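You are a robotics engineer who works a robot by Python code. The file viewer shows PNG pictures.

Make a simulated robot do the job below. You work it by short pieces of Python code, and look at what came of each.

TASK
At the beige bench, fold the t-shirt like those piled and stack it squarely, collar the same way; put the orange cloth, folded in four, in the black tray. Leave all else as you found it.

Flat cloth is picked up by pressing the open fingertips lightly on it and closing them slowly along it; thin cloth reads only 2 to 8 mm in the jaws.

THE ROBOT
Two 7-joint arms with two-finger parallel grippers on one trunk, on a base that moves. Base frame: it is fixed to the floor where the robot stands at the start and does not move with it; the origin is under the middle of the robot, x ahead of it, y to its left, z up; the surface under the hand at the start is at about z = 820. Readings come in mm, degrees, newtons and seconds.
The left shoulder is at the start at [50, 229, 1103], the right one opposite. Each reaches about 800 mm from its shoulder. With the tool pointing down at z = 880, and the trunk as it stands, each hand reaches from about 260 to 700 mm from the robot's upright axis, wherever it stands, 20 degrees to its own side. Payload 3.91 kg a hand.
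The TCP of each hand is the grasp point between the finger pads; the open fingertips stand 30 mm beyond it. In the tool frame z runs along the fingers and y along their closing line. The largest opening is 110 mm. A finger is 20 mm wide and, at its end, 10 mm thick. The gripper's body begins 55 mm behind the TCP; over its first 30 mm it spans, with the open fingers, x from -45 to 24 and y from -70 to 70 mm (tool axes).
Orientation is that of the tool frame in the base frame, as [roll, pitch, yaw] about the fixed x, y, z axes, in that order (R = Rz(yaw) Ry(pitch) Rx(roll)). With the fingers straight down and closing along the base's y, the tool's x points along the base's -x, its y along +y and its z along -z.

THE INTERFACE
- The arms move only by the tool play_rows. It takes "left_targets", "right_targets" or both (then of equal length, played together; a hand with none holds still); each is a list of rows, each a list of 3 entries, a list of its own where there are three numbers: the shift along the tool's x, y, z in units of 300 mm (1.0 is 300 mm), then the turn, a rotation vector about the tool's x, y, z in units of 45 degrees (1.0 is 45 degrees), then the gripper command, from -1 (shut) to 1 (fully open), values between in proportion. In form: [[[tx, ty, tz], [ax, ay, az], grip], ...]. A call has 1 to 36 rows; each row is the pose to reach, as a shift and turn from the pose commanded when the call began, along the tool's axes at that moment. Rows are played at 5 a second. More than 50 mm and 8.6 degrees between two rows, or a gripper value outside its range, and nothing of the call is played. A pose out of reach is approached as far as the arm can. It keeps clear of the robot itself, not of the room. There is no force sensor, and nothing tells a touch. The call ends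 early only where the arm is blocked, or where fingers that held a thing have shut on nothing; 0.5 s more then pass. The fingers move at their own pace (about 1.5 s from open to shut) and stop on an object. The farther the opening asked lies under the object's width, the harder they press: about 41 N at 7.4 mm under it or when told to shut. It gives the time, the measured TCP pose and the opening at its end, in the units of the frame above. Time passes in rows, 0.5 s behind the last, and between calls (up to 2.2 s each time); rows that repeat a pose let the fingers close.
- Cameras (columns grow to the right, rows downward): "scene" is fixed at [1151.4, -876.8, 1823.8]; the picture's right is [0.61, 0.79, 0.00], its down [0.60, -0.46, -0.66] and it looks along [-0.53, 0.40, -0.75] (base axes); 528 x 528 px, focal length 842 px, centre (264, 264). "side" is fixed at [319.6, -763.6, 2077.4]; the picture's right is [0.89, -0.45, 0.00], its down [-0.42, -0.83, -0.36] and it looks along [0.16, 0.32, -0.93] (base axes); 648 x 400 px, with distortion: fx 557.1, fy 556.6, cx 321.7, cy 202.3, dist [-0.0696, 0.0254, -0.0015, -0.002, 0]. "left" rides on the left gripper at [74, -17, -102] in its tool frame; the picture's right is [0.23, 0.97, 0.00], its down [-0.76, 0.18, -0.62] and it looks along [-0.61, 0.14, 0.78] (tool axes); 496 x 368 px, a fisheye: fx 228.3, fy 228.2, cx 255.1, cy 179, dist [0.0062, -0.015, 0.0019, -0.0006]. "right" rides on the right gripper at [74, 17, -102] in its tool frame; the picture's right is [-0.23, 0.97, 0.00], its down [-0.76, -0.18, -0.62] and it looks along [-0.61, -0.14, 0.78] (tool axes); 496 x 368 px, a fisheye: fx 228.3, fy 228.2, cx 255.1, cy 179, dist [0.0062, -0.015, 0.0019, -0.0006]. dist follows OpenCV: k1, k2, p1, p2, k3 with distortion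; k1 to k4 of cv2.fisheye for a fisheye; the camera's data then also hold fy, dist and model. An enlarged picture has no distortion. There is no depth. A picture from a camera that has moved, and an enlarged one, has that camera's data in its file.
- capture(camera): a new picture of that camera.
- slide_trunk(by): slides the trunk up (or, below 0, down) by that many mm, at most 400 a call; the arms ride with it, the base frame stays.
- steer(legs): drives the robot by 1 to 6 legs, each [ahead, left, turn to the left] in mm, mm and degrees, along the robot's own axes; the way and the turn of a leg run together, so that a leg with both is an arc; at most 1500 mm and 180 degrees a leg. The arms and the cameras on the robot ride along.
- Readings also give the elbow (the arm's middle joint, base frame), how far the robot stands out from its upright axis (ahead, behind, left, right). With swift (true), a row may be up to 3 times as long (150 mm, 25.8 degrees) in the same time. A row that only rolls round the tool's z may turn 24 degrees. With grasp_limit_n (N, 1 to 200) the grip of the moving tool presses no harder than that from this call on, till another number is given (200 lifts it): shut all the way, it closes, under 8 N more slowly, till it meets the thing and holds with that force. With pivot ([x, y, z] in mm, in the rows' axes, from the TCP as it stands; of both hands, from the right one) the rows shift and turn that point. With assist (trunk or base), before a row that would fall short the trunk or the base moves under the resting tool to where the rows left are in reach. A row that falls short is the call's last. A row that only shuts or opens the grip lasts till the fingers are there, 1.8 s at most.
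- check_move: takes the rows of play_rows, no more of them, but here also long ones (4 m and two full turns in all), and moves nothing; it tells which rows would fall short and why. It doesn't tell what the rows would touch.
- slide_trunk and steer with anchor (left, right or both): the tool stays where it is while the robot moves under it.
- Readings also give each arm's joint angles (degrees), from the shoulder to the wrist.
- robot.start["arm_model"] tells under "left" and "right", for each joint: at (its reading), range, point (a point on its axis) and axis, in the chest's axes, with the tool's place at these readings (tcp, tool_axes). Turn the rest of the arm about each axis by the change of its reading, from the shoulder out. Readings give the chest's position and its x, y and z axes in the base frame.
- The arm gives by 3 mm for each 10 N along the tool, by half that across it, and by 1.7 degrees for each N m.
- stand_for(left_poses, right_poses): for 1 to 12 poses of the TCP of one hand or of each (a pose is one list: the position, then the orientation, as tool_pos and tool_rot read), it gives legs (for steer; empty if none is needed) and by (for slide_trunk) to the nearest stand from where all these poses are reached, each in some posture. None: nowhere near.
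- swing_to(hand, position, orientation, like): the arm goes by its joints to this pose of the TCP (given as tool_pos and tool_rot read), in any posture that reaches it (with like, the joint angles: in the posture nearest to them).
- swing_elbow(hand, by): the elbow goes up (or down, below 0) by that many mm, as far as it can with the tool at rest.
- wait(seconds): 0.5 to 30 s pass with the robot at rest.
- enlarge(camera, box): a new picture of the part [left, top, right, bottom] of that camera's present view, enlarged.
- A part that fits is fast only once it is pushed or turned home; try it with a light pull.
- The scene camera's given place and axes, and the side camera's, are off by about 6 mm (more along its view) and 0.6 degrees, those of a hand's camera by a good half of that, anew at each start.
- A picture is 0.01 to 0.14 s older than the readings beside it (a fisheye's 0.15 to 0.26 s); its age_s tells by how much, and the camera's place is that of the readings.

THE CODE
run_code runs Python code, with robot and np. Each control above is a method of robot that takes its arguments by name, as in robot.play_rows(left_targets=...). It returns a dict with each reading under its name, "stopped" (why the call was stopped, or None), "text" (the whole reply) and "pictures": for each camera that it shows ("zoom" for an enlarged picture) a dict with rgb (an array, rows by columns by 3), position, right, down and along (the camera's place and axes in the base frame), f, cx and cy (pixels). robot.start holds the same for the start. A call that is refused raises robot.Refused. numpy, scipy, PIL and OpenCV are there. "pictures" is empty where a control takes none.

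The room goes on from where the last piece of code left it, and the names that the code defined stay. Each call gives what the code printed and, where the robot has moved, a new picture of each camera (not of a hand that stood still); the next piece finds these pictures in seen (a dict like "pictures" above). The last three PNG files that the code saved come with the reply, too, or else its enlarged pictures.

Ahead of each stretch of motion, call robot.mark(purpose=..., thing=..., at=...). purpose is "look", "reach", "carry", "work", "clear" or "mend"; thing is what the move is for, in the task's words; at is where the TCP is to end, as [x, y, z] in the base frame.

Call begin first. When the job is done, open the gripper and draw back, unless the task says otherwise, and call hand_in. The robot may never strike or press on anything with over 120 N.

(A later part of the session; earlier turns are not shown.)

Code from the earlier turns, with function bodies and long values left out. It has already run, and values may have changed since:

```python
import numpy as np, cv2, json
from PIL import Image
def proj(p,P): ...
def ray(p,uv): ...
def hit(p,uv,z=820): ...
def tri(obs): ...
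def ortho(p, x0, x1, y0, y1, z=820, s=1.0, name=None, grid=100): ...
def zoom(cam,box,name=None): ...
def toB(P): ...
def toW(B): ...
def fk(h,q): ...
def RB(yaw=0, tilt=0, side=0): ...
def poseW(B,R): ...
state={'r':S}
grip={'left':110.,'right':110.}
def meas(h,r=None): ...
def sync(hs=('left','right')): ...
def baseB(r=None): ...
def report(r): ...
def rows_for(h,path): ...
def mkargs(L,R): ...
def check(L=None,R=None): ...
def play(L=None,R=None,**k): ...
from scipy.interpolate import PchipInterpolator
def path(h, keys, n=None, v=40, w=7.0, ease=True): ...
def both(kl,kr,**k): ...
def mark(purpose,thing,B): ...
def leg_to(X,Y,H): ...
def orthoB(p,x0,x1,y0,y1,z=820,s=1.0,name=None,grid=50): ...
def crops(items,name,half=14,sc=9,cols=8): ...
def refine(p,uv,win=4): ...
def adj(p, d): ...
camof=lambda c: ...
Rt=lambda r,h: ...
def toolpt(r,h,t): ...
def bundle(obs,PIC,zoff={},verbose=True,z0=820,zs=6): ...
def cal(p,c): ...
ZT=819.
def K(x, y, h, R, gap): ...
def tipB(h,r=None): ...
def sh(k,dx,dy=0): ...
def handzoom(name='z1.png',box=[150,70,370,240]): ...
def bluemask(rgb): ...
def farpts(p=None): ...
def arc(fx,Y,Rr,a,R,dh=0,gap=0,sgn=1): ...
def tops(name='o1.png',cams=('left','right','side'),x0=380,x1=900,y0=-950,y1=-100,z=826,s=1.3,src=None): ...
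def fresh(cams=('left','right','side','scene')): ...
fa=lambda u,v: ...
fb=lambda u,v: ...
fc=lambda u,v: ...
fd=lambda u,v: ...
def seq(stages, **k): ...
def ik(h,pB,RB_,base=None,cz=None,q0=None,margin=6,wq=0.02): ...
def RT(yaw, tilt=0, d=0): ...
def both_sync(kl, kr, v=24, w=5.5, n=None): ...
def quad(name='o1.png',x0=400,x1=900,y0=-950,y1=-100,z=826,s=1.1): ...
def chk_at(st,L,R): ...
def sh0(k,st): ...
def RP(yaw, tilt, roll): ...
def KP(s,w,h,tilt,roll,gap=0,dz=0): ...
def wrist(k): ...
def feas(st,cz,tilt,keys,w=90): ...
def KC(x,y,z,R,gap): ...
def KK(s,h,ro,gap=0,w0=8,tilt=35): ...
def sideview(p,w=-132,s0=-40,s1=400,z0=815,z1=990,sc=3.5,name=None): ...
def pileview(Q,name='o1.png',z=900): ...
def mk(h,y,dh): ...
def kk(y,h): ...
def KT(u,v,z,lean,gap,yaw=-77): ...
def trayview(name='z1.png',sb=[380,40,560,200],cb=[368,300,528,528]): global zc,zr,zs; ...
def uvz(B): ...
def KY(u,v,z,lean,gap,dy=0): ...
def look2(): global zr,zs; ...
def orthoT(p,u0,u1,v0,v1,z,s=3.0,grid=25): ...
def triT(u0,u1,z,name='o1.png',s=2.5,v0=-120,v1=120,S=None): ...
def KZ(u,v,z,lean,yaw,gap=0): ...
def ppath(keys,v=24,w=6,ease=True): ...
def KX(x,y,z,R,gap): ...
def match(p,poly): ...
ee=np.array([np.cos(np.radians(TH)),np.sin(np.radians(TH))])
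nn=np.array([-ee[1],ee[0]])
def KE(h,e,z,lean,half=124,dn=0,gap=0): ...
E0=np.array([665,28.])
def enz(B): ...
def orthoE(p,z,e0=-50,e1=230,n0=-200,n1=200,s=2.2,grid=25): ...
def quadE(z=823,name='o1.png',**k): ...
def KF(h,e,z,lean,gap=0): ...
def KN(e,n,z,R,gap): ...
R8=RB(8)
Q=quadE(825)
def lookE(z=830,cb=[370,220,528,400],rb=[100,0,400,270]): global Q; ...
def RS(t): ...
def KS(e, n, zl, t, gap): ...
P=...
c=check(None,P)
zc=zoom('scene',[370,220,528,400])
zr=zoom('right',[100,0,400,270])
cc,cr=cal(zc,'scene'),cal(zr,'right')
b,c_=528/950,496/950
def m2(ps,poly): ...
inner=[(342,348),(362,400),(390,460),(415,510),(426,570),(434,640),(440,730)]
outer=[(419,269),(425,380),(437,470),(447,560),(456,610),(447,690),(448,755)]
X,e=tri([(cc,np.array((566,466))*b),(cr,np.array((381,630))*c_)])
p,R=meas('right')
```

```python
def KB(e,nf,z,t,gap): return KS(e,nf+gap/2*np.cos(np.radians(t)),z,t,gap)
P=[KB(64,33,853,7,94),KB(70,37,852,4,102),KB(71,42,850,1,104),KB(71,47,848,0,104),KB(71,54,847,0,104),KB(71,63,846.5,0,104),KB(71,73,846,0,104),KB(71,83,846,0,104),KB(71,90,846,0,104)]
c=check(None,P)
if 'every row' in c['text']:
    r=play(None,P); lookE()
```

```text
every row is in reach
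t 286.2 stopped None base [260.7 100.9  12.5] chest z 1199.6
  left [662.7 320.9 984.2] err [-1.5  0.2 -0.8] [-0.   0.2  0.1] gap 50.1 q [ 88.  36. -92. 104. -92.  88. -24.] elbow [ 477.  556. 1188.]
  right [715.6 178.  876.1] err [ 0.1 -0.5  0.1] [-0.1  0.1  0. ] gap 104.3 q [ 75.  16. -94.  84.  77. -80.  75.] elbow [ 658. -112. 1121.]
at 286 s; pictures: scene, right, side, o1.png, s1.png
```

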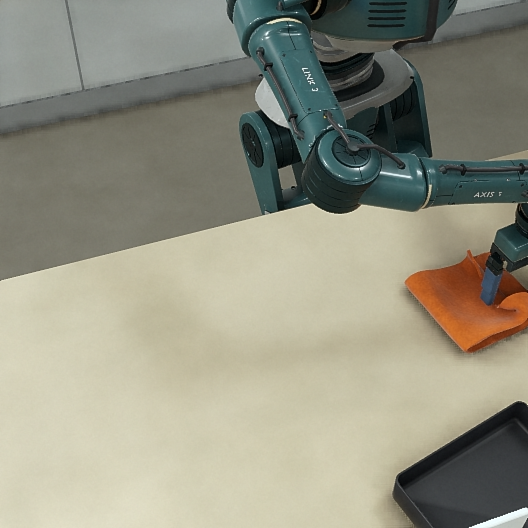

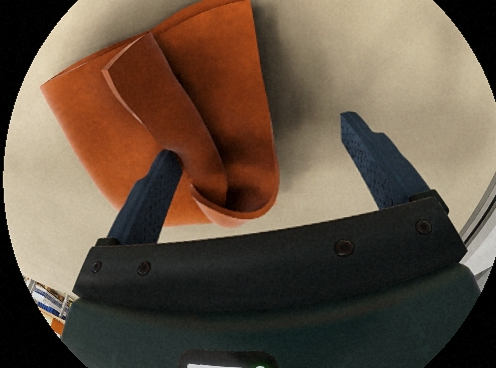

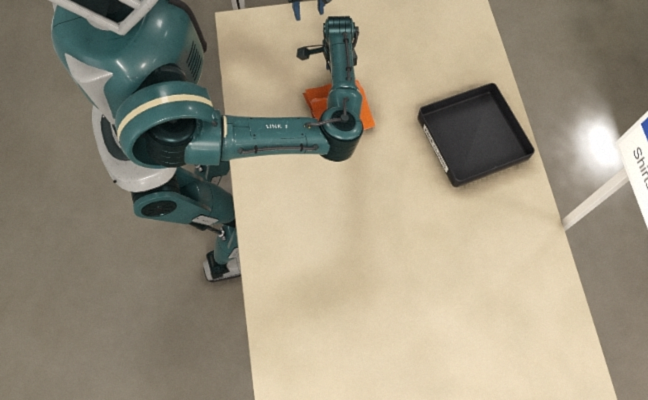

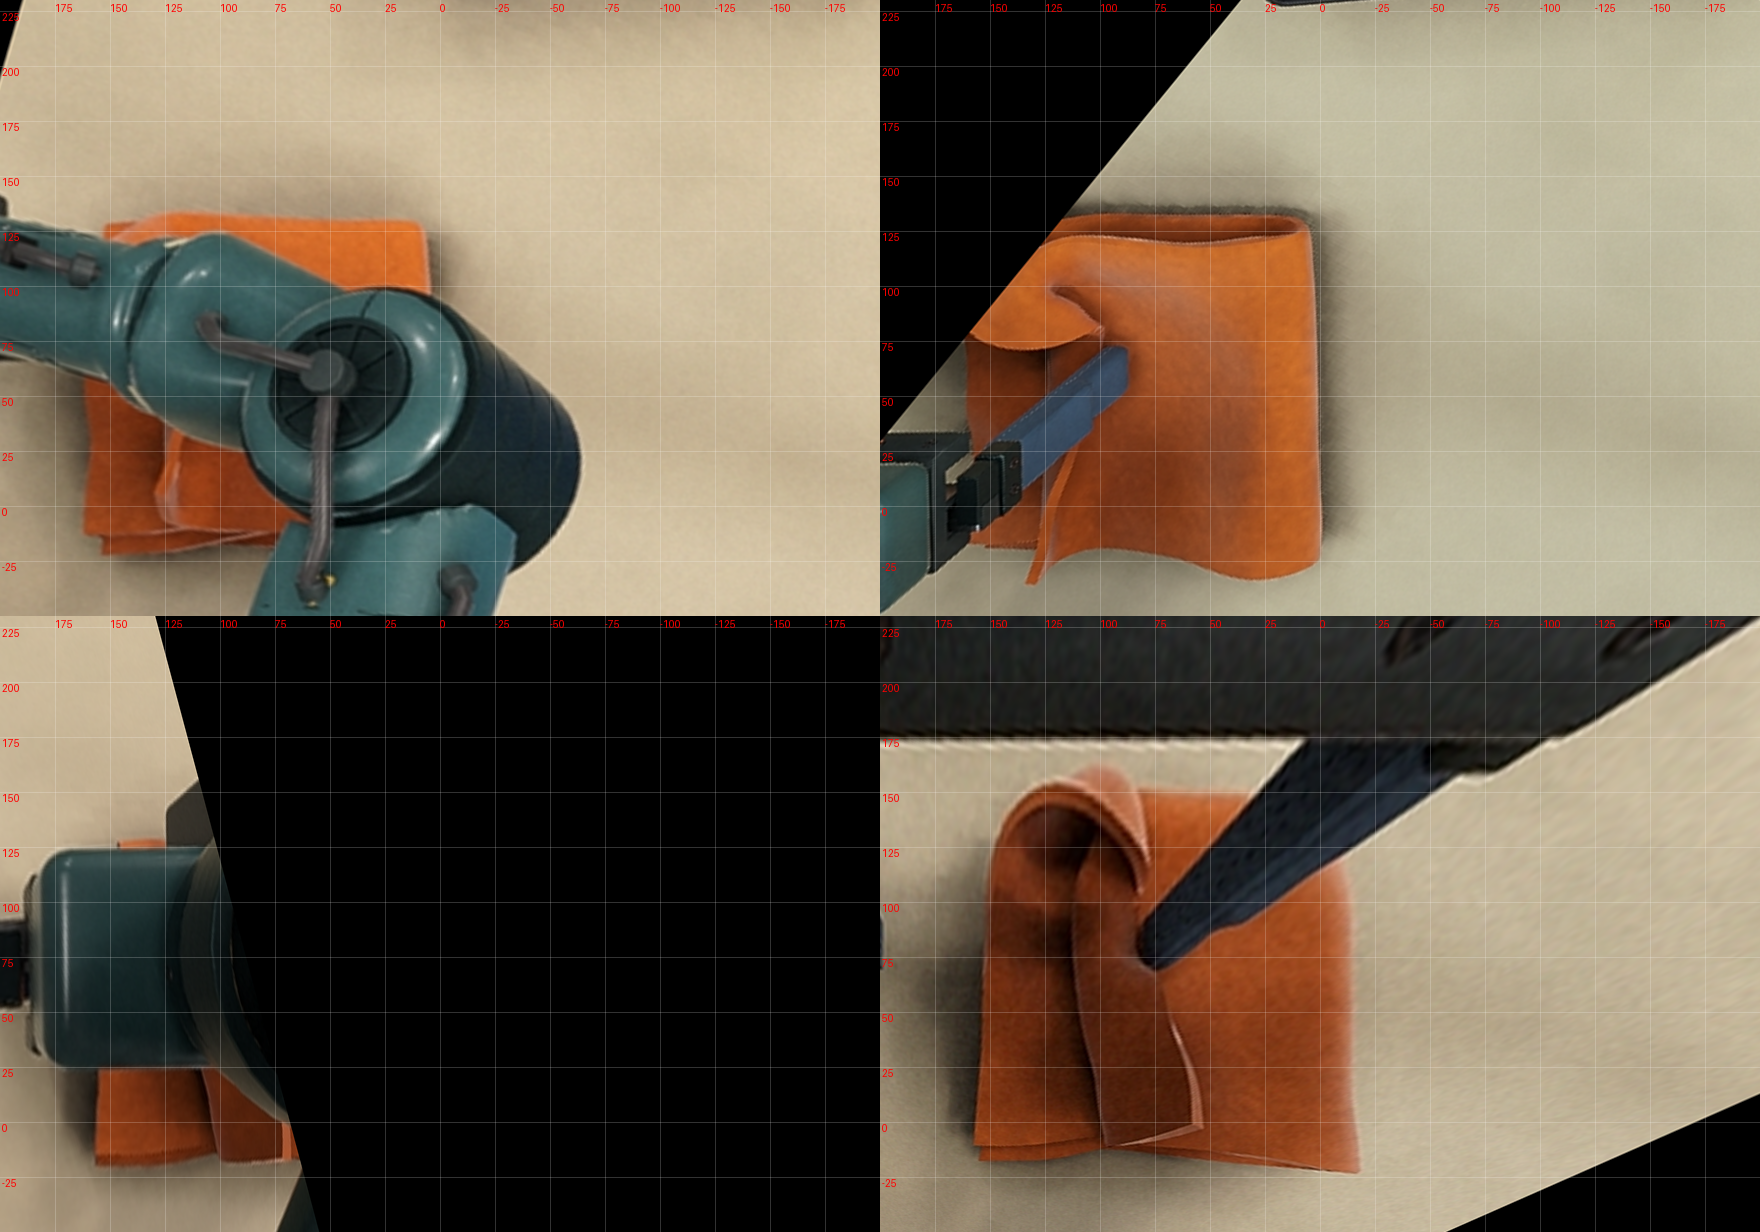

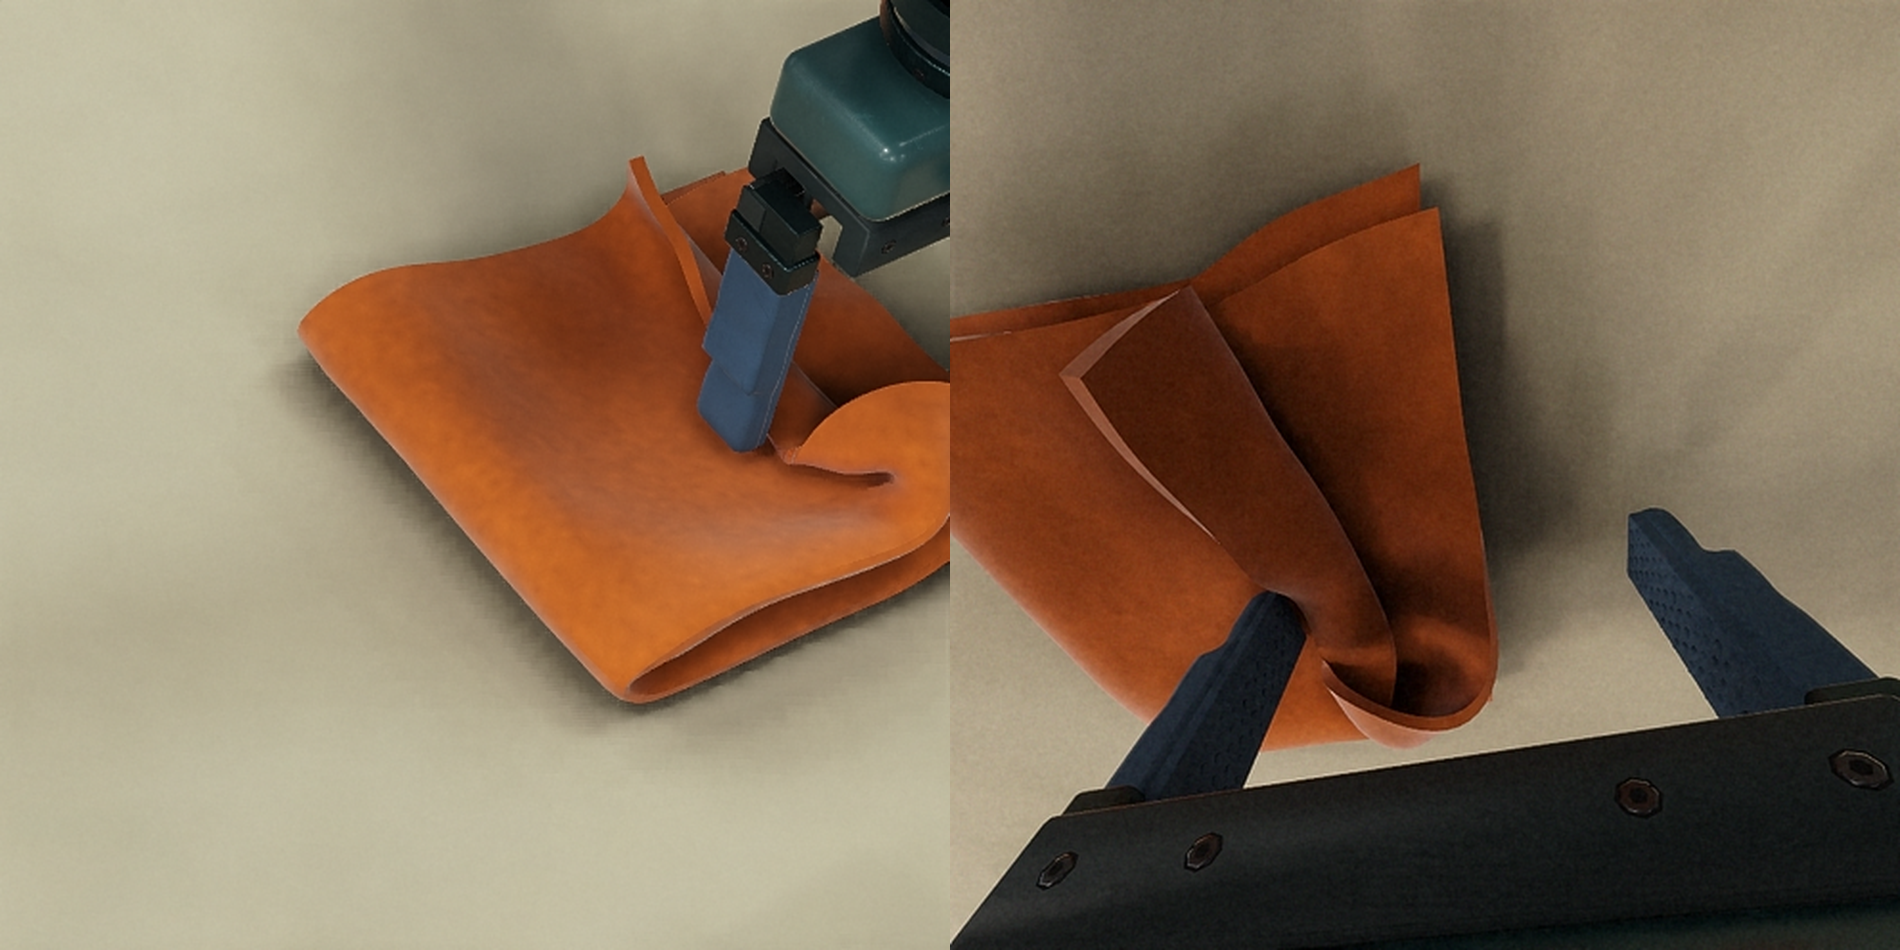

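```python
P=[KB(71,95,845,2,102),KB(72,104,844,4,100),KB(73,114,843.5,6,98),KB(74,125,843.5,8,96),KB(75,137,843.5,10,94),KB(76,149,844,12,92),KB(76,158,845,13,90)]
L=path('left',[KX(650,365,1030,RB(100),50)],n=len(P))
c=check(L,P)
if 'every row' in c['text']:
    r=play(L,P); lookE(rb=[10,0,330,270])
```

```text
every row is in reach
t 288.2 stopped None base [260.7 100.9  12.5] chest z 1199.8
  left [ 649.1  364.7 1059.3] err [-0.9 -0.3 -0.7] [-0.1  0.2  0.1] gap 50.1 q [ 94.  44. -86. 107. -85.  95. -29.] elbow [ 445.  583. 1219.]
  right [713.1 231.5 886.4] err [-0.  -0.3 -0.2] [ 0.  -0.2 -0.1] gap 90.4 q [ 73.  14. -90.  82.  78. -71.  73.] elbow [ 655. -102. 1110.]
at 288 s; pictures: scene, right, left, side, o1.png, s1.png
```

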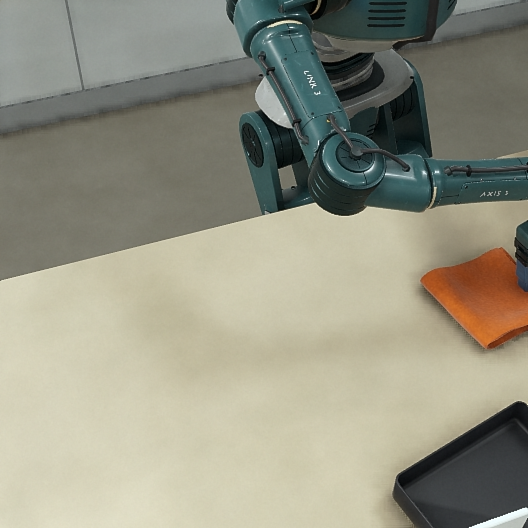

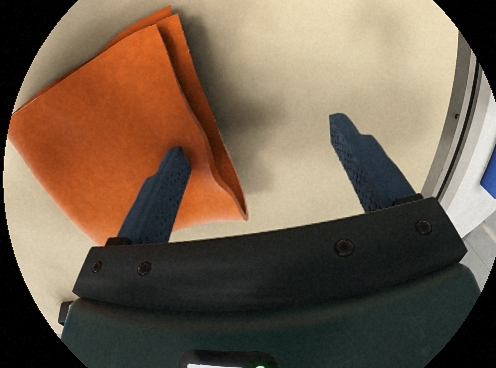

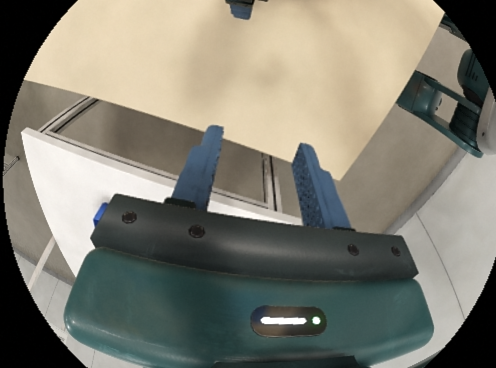

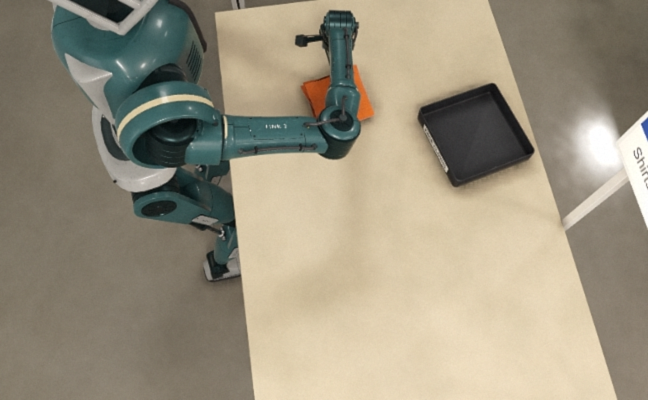

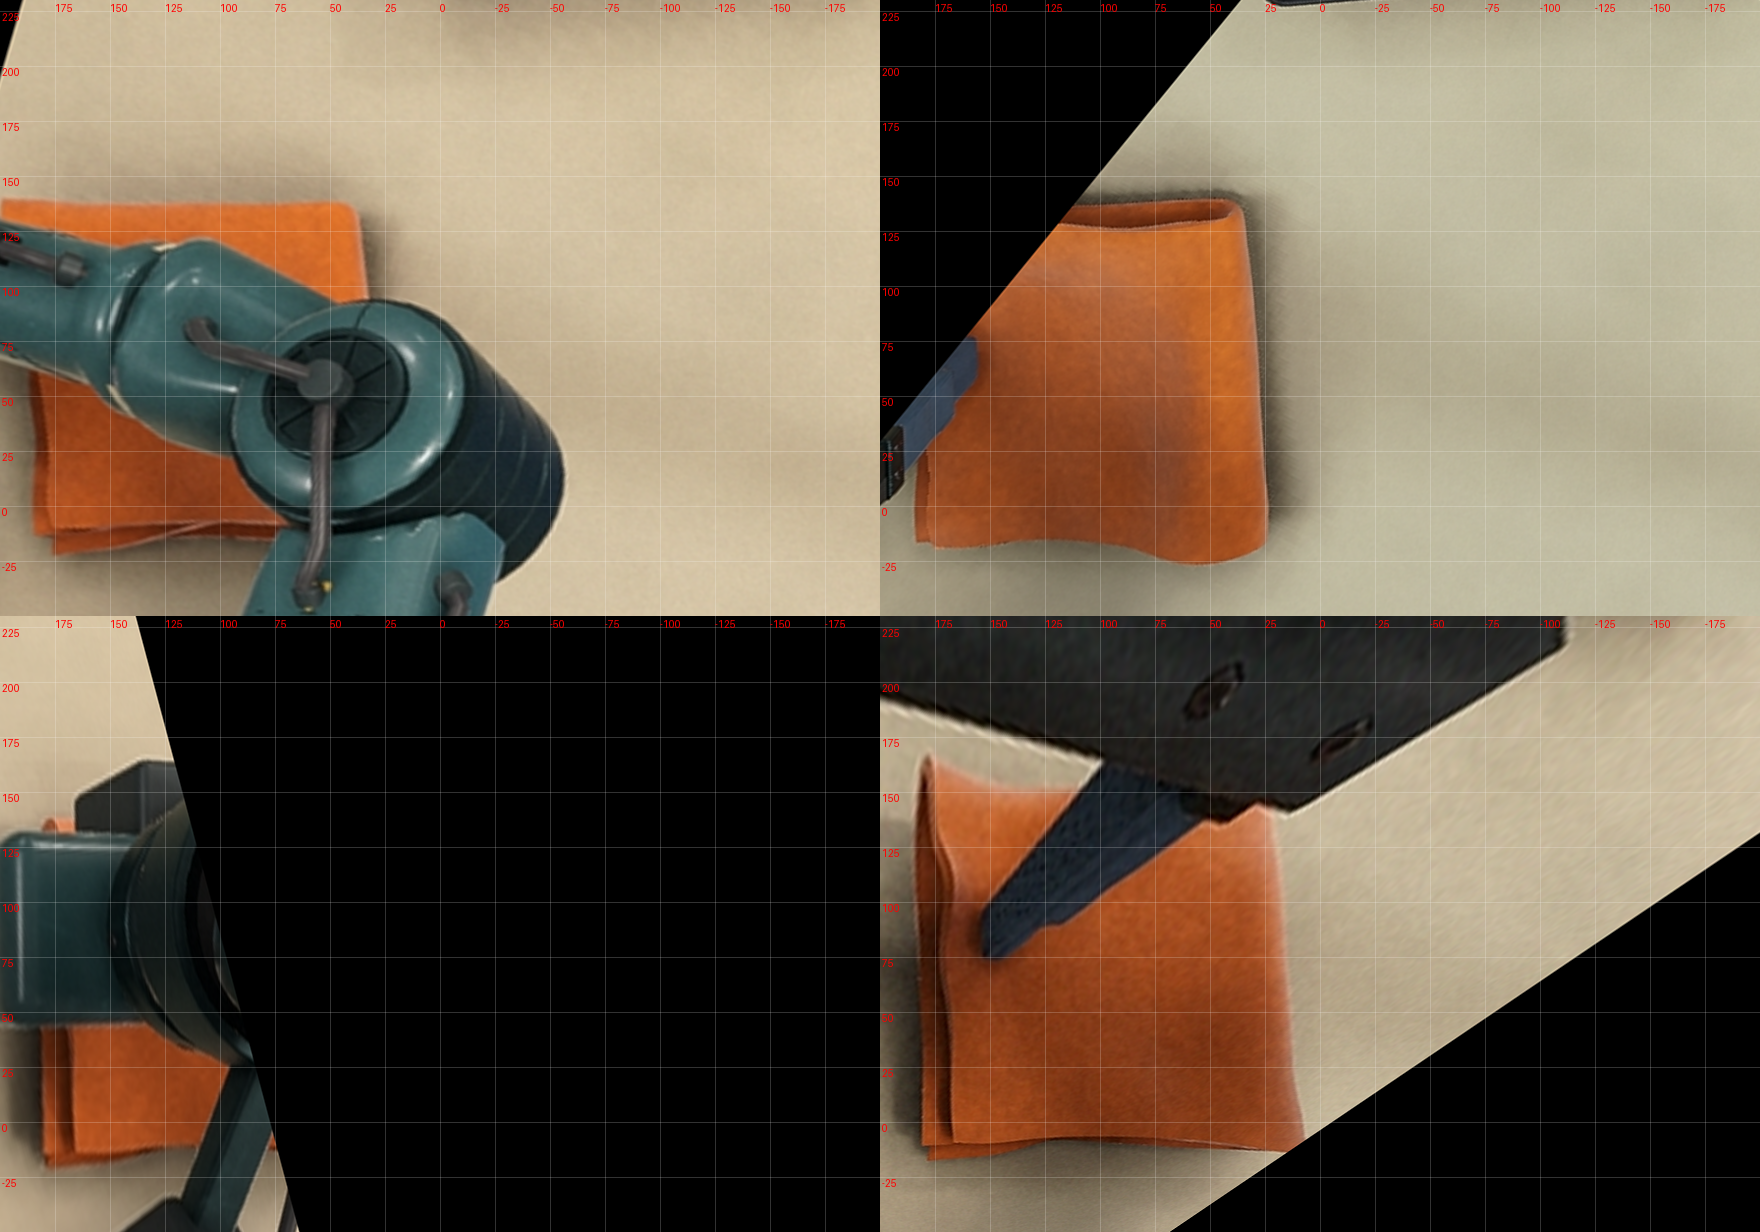

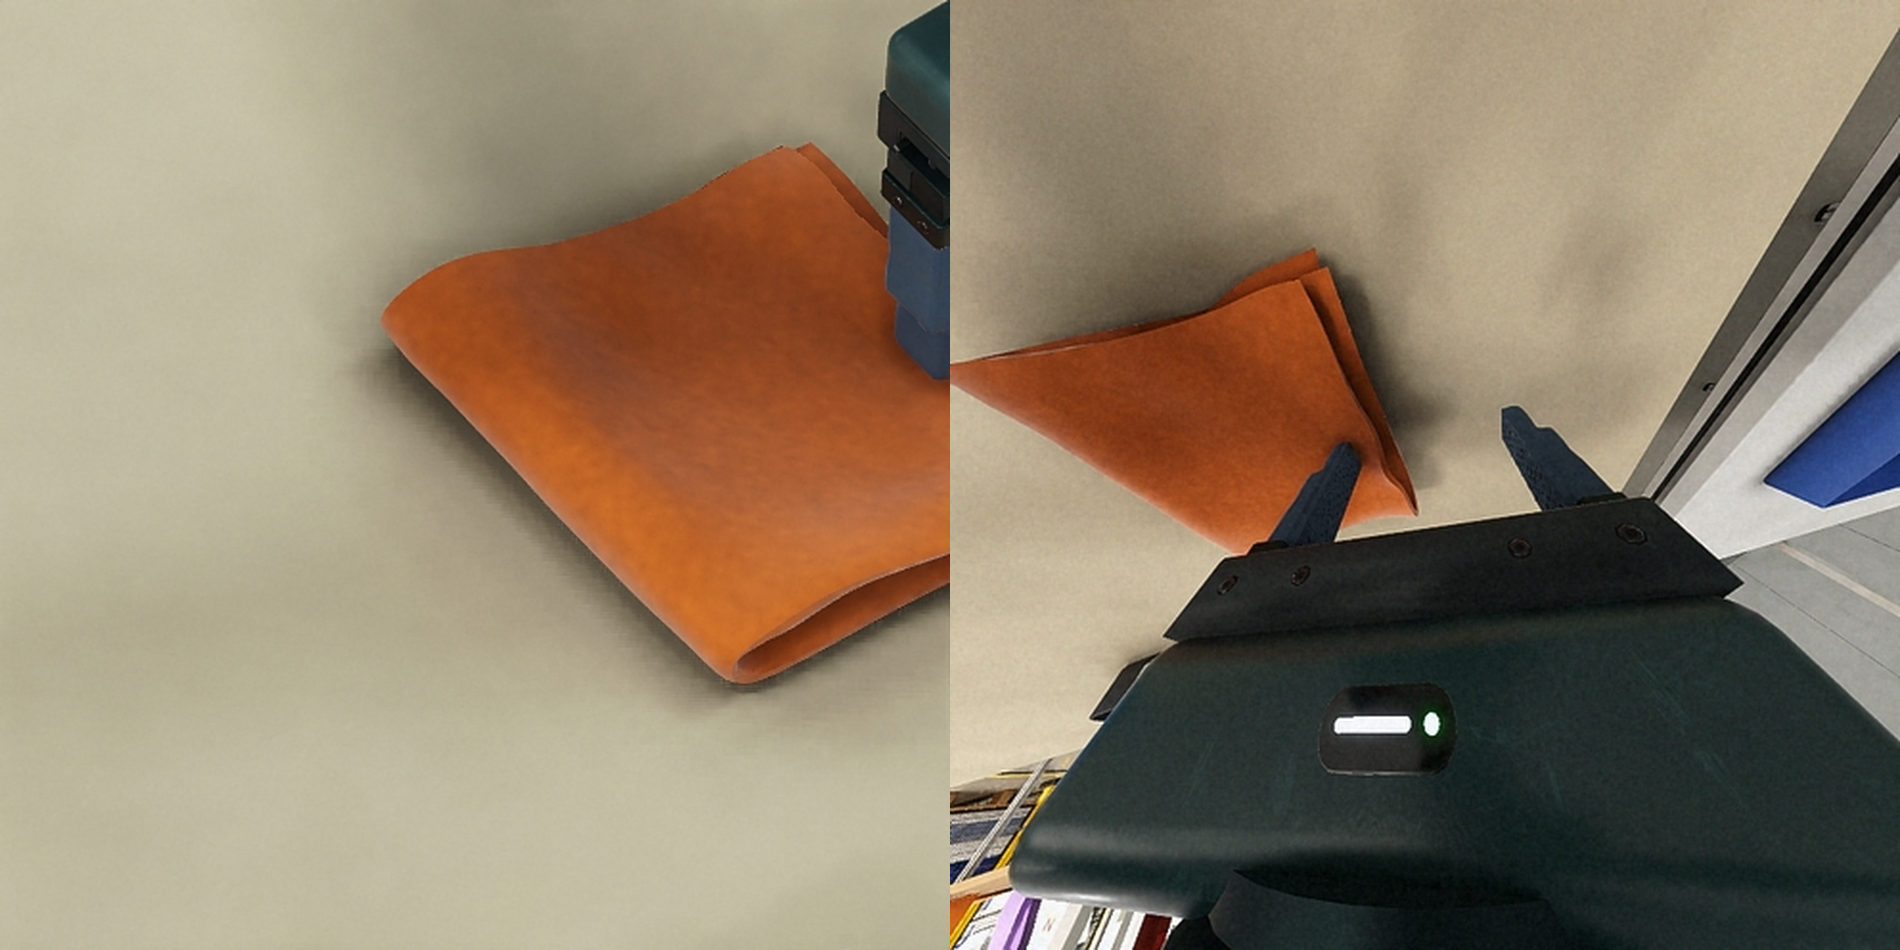

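```python
def KC2(e,n,z,t,gap,g=None):
    # pose by the inner corner of the finger that stands on the packet
    R=RT(13,t,103); p=E0+e*ee+n*nn; tip=np.array([p[0],p[1],z])-gap/2*R[:,1]; return (tip-30*R[:,2],R,gap if g is None else g)
P=path('right',[KB(75,152,866,13,84),KC2(62,100,885,11,52),KC2(59,62,872,10,43)],v=24); print(len(P))
c=check(None,P)
if 'every row' in c['text']:
    mark('reach','orange cloth',KC2(59,62,835,10,41)[0]); r=play(None,P)
    Q=quadE(836,e0=-50,e1=190,n0=-60,n1=240,s=3.0)
# trailing model for the drag
def trail(keys,L=105,phi=-90):
    V=np.array(keys,float); s=np.r_[0,np.cumsum(np.linalg.norm(np.diff(V,axis=0),axis=1))]; f=PchipInterpolator(s,V); ss=np.linspace(0,s[-1],600); X=f(ss); out=[phi]
    for i in range(599):
        d=X[i+1]-X[i]; out.append(out[-1]+np.degrees(np.sin(np.arctan2(d[1],d[0])-np.radians(out[-1]))*np.linalg.norm(d)/L))
    return np.interp(s,ss,out)
st_=uvz(KC2(59,62,835,22,11)[0]+30*KC2(59,62,835,22,11)[1][:,2]); print(st_)
ks=[tuple(st_[:2]),(-305,95),(-318,15),(-298,-30),(-240,-36),(-170,-18),(-107,-4),(-40,0),(45,0)]
for L_ in(75,105,130): print(L_,trail(ks,L_).round(0))
```

```text
10
every row is in reach
t 290.7 stopped None base [260.7 100.9  12.5] chest z 1198.5
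  left [ 649.2  364.8 1059.2] err [-0.8 -0.2 -0.8] [-0.1  0.2  0.1] gap 50.1 q [ 95.  44. -86. 107. -85.  96. -29.] elbow [ 445.  583. 1219.]
  right [721.1  71.1 898.2] err [ 0.4 -0.8  0.4] [0.1 0.1 0.1] gap 42.6 q [ 74.  41. -90. 102.  81. -74.  60.] elbow [ 631. -242. 1129.]
[-284.  174.  833.]
75 [ -90. -100.  -99.  -82.  -45.   -9.    3.    3.    1.]
105 [-90. -98. -98. -86. -57. -25.  -8.  -3.  -1.]
130 [-90. -97. -98. -87. -63. -35. -17.  -9.  -5.]
at 291 s; pictures: scene, right, side, o1.png
```

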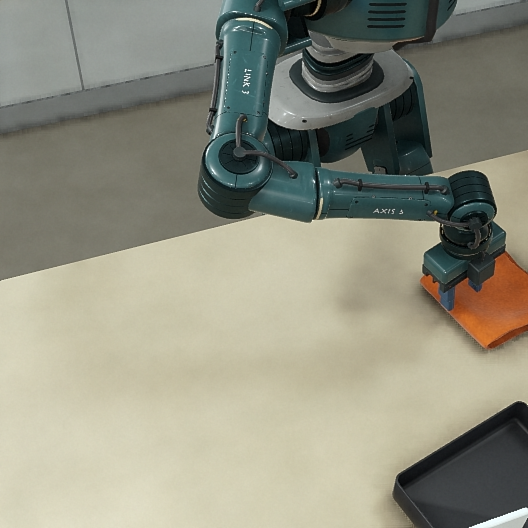

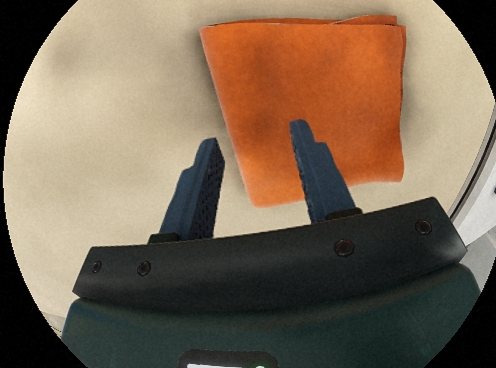

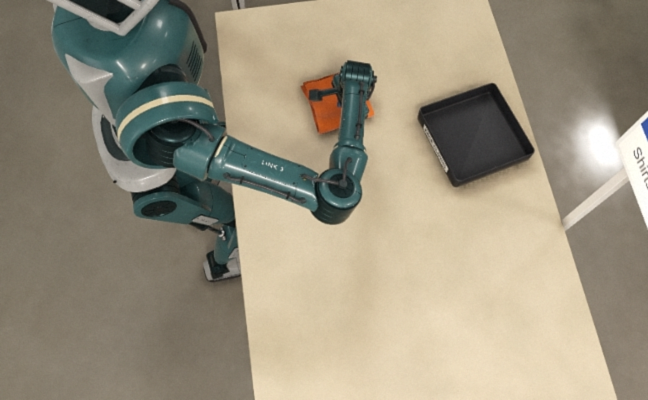

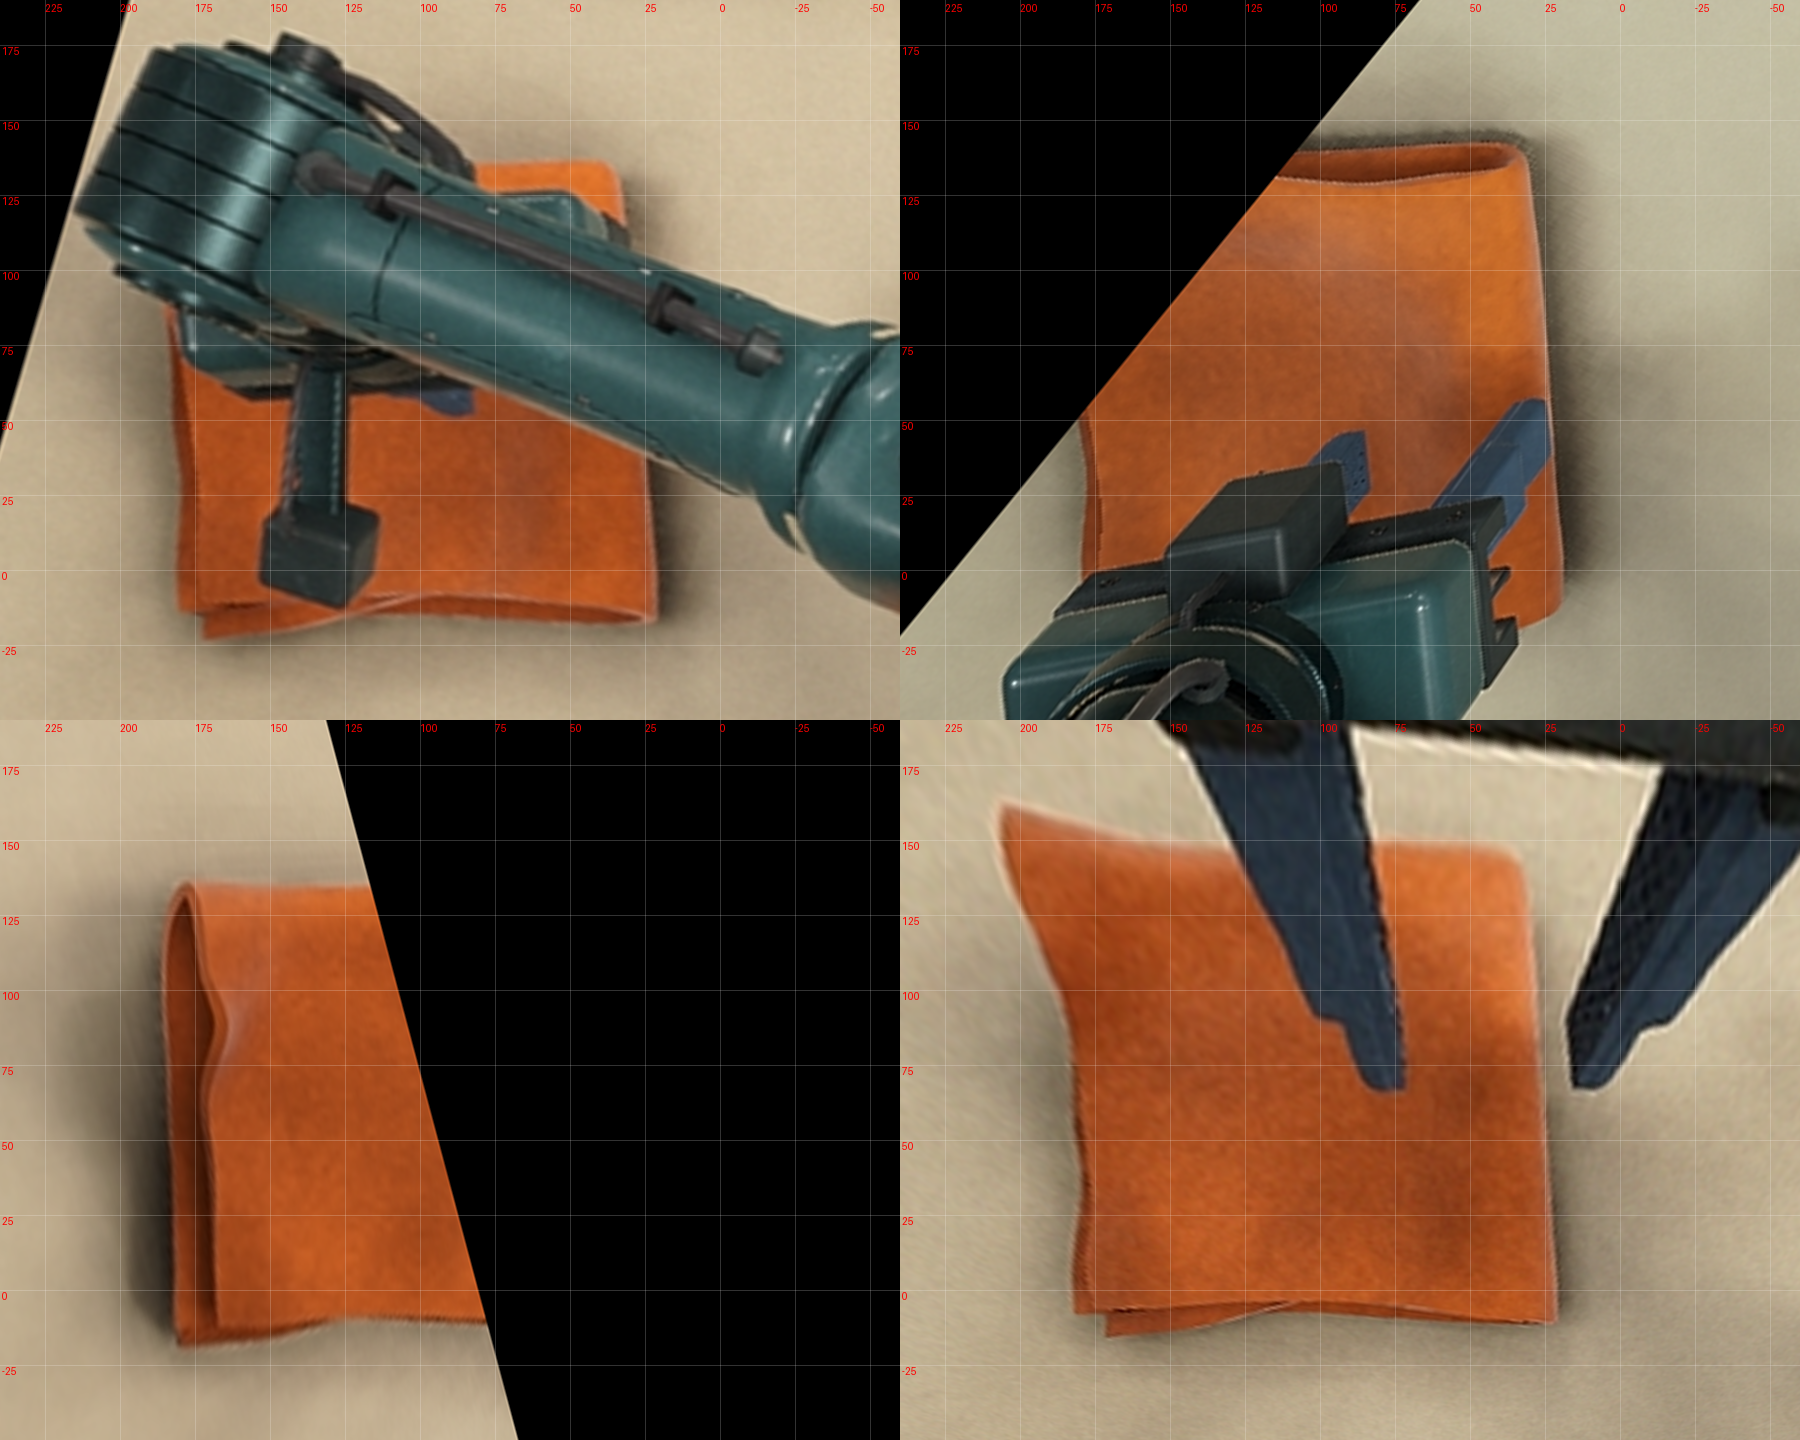

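```python
lookE()
F=fresh(('side','scene'))
W=Image.new('RGB',(1900,1056)); W.paste(Image.fromarray(F['scene']['rgb']).resize((950,950),Image.LANCZOS),(0,0)); W.paste(Image.fromarray(F['side']['rgb']).resize((950,586),Image.LANCZOS),(950,0)); W.save('f1.png')
print(tipB('right'),enz(tipB('right')),uvz(tipB('right')),grip, state['r']['right_joints'] if 'right_joints' in state['r'] else list(state['r'].keys()))
```

```text
[719.9  76.2 868.7] [ 61.  40. 869.] [-284.  157.  869.] {'left': np.float64(50.0), 'right': np.float64(43.0)} ['stopped', 'text', 't', 'left_tool_pos', 'left_tool_rot', 'left_finger_gap', 'left_joint angles', 'left_elbow', 'right_tool_pos', 'right_tool_rot', 'right_finger_gap', 'right_joint angles', 'right_elbow', "right joints allow a turn about the tool's z of", 'trunk travel left (down, up)', 'robot x, y, heading', 'stands out', 'chest position', 'chest axes', 'pictures']
at 291 s; pictures: o1.png, s1.png, f1.png
```

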